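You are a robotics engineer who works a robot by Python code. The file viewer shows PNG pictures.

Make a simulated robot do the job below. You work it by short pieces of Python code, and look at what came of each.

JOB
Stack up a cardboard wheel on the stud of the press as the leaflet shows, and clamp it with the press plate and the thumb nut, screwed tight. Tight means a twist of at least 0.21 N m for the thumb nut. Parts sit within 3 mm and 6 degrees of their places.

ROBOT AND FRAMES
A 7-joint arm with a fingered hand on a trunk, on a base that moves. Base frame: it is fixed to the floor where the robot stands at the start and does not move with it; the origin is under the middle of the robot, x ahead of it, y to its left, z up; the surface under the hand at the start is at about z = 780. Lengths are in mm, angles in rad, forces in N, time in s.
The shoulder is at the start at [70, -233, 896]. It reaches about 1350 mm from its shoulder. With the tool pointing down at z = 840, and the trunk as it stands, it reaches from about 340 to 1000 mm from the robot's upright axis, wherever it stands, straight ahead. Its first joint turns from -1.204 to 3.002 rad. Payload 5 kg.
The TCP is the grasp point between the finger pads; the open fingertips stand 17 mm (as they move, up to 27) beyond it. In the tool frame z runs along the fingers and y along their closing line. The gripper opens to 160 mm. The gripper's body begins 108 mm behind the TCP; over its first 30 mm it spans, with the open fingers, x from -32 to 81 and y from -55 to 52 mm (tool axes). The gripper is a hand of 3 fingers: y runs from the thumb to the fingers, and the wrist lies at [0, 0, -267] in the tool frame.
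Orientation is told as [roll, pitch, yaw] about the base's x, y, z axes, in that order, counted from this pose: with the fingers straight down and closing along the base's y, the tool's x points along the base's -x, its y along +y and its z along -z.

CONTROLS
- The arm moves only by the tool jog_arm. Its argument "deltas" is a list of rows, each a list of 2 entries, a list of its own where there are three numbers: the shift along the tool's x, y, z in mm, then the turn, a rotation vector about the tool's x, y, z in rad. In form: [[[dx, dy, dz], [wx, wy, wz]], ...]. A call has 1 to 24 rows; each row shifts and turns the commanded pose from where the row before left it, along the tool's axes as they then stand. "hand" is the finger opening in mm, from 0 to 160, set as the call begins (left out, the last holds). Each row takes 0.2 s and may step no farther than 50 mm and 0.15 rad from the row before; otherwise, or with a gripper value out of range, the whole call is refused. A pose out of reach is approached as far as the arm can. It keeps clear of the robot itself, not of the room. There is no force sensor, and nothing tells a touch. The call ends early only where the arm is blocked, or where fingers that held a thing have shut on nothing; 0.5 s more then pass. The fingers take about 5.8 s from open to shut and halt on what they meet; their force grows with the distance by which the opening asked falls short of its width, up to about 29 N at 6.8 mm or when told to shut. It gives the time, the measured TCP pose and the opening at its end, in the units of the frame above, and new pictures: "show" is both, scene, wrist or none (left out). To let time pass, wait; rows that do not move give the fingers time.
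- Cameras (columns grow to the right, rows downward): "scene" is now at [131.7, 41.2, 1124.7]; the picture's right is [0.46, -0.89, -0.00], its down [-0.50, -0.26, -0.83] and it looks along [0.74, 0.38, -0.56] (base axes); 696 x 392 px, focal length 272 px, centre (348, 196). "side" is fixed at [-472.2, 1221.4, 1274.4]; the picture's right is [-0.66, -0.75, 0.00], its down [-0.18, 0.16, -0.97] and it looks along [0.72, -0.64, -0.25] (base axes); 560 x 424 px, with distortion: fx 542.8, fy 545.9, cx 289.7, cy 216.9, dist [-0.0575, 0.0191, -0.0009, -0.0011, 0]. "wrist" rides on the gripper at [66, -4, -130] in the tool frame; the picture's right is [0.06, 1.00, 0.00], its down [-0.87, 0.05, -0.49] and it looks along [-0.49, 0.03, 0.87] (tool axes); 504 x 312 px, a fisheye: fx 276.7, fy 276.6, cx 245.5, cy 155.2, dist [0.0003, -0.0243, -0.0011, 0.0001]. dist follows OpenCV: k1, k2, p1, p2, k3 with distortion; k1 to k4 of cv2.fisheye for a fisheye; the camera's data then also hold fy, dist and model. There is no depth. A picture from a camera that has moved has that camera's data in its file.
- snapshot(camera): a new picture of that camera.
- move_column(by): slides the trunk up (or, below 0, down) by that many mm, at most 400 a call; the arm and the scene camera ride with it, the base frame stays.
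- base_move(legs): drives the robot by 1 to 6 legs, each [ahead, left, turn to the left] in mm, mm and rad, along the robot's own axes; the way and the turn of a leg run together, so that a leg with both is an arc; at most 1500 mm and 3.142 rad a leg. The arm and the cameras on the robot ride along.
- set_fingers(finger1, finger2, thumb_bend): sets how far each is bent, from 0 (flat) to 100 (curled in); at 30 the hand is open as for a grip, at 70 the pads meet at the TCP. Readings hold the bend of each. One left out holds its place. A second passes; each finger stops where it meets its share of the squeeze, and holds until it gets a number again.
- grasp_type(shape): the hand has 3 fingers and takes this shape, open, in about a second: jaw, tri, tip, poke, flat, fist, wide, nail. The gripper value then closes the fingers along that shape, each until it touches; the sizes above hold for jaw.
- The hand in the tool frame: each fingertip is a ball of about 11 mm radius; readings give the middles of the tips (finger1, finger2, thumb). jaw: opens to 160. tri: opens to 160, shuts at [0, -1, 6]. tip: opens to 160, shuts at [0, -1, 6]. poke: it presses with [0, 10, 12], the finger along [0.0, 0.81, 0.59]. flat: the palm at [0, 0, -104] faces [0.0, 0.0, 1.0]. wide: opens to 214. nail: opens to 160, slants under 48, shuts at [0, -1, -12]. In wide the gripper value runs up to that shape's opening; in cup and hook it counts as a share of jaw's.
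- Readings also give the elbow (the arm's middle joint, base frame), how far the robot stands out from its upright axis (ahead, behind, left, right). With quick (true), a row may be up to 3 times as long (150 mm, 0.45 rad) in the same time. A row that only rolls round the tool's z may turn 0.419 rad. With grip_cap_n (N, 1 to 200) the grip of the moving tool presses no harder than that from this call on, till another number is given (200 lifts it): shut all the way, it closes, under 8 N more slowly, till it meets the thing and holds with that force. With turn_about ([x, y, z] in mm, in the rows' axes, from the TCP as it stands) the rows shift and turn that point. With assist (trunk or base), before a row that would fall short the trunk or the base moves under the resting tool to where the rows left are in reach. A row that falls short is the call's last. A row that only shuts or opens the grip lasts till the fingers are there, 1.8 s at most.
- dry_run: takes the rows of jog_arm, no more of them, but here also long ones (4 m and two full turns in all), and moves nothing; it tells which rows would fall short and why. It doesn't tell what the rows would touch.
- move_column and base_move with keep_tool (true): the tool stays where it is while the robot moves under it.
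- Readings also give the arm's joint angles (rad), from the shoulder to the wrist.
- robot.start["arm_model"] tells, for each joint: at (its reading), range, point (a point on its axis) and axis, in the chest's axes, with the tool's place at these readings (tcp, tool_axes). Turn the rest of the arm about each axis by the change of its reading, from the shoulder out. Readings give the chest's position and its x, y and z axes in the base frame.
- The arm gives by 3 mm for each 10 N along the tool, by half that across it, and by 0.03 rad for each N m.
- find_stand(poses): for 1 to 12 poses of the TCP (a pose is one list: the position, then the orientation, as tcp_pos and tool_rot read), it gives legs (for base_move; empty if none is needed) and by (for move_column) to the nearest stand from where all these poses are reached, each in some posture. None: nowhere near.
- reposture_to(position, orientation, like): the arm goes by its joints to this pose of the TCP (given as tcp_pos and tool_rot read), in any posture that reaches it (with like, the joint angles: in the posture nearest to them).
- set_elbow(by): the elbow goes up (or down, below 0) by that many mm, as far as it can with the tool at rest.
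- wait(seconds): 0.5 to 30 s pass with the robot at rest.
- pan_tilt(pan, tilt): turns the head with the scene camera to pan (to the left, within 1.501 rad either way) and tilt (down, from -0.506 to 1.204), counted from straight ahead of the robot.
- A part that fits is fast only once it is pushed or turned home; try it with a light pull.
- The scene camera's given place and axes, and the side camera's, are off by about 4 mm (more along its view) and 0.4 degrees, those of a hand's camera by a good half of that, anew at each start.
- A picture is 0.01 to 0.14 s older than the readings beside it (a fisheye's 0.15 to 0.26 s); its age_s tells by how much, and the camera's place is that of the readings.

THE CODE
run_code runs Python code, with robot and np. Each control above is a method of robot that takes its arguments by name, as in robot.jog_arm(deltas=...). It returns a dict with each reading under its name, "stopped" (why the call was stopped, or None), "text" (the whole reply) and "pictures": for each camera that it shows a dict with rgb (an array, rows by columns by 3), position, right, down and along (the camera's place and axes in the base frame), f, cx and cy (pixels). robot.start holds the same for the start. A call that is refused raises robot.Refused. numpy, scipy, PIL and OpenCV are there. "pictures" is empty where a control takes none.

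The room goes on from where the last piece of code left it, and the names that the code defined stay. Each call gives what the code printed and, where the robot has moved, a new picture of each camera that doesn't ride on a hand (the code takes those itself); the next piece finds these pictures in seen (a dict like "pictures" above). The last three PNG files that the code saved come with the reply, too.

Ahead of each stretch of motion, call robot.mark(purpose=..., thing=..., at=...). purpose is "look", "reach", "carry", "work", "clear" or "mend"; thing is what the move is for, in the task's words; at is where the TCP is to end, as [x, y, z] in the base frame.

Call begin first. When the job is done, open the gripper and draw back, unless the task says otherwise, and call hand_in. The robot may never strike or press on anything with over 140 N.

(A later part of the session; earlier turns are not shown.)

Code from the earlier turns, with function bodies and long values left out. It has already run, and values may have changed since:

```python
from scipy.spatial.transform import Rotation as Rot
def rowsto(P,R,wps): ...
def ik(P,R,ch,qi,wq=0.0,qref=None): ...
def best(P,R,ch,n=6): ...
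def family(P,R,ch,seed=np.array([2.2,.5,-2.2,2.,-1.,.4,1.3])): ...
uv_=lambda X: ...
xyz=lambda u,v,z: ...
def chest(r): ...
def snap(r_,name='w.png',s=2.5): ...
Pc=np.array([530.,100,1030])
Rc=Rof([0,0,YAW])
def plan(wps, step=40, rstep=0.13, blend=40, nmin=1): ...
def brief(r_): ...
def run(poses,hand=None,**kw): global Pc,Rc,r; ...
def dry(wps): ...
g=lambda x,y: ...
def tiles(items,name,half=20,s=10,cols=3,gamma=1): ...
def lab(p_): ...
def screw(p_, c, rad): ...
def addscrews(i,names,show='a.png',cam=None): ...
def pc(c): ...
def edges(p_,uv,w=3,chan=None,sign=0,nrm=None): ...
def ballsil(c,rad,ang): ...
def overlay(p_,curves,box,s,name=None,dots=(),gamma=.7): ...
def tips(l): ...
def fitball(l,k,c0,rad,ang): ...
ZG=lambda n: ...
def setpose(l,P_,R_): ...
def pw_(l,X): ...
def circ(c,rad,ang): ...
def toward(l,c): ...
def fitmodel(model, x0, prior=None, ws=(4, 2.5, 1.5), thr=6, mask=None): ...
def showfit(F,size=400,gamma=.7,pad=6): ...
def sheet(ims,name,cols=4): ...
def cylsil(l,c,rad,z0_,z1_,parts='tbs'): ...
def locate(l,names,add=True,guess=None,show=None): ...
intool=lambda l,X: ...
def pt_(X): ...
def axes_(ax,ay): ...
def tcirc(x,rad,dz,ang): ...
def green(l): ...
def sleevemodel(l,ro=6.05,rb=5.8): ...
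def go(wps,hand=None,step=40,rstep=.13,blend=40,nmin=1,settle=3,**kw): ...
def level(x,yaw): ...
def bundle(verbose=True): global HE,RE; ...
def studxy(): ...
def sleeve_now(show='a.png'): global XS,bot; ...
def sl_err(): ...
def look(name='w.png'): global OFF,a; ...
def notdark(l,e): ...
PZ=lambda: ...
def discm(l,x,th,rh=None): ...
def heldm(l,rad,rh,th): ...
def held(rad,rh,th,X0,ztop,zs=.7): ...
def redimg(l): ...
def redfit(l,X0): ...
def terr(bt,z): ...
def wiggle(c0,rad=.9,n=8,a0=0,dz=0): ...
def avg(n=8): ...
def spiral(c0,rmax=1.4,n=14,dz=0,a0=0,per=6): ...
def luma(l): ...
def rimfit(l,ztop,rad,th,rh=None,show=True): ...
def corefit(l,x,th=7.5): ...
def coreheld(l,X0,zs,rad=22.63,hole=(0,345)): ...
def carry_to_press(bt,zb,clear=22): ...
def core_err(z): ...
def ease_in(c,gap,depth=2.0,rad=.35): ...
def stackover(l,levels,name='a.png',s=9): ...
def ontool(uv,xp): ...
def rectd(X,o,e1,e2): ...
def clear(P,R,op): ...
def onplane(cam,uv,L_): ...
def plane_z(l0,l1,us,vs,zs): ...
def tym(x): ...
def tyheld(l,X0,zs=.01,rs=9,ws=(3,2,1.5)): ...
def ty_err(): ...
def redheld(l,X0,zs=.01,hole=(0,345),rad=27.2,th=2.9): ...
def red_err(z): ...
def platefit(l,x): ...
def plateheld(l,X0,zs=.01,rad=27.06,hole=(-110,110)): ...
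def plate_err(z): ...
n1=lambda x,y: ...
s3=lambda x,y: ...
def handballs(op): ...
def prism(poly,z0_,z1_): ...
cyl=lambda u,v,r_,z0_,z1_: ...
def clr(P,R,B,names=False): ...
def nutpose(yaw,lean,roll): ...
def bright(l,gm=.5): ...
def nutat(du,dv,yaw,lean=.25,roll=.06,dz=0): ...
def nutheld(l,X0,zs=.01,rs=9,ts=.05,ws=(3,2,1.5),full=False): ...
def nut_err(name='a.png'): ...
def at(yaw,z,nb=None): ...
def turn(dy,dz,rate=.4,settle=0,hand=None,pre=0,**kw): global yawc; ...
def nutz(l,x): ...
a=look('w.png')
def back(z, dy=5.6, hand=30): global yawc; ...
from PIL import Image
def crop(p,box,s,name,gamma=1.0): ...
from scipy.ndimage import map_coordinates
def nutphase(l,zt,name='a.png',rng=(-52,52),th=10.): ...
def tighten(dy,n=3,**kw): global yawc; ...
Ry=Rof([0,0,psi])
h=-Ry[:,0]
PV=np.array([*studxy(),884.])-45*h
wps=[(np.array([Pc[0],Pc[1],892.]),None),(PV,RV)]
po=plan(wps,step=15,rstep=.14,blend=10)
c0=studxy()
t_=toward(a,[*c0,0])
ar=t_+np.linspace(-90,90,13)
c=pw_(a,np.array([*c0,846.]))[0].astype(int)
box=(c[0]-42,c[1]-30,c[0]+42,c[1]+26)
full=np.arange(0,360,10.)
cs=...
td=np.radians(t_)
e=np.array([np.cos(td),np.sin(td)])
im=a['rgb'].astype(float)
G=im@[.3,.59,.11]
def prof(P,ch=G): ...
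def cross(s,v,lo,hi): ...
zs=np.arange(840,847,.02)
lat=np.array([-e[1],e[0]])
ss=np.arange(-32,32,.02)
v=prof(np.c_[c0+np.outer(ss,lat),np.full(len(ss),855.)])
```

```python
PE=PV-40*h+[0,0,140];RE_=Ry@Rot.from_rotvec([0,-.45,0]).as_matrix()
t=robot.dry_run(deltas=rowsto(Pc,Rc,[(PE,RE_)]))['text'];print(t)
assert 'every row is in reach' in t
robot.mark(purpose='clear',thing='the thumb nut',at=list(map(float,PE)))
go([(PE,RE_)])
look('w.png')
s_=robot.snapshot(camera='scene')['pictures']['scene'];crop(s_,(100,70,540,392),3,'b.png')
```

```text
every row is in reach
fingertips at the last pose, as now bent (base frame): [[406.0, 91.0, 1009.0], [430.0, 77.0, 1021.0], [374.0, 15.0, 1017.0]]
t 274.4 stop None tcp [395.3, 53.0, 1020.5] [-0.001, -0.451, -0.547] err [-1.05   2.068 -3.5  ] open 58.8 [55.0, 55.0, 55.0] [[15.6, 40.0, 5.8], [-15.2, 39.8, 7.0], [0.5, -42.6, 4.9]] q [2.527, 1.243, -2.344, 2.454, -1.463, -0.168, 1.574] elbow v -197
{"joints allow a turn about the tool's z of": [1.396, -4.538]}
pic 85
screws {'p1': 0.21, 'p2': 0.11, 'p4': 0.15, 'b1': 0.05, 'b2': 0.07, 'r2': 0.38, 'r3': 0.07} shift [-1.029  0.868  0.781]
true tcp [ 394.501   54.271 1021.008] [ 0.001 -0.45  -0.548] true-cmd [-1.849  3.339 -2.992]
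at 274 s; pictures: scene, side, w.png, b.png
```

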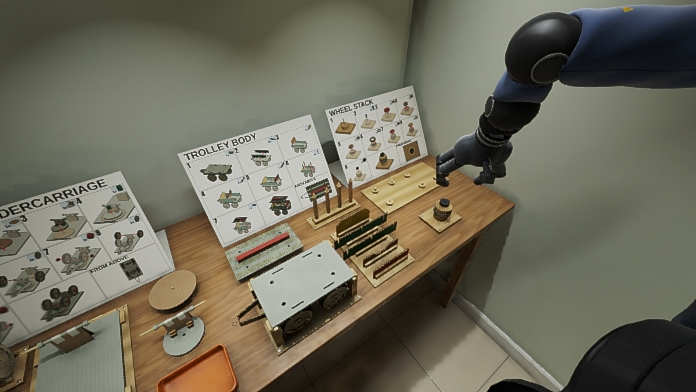

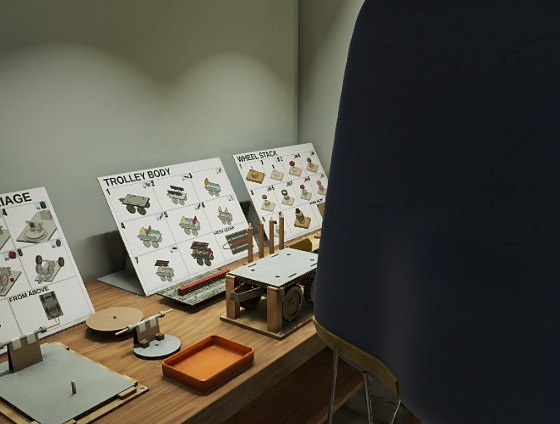

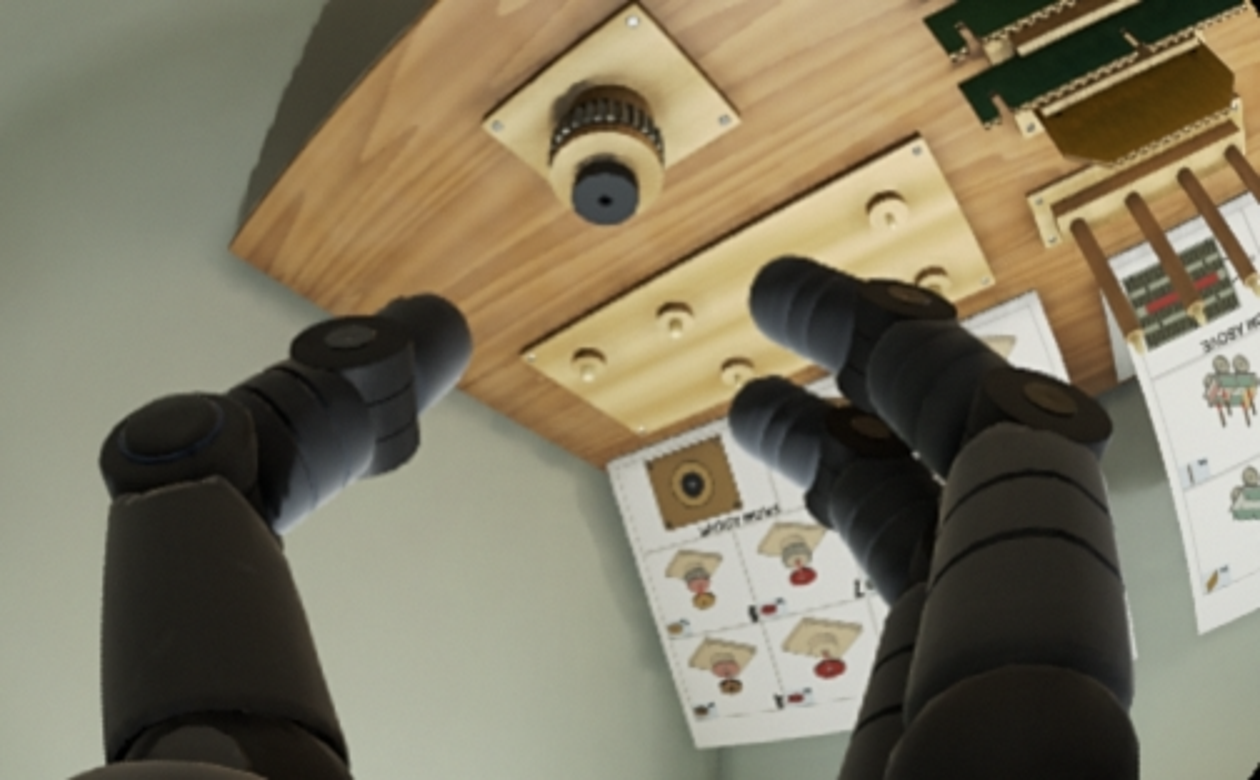

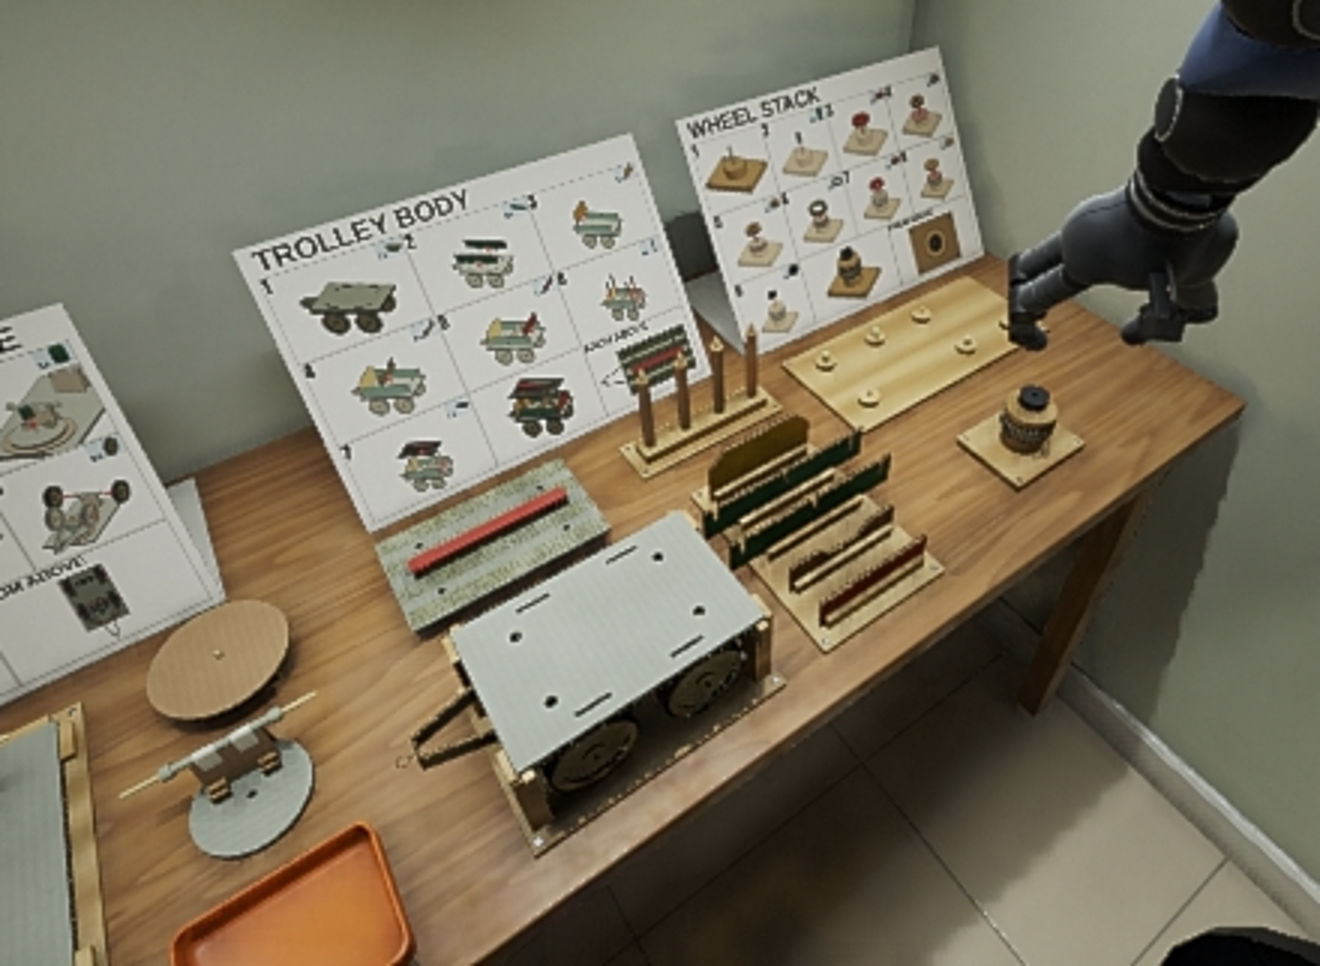

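Request:
hand_in()

```text
Handed in.
```

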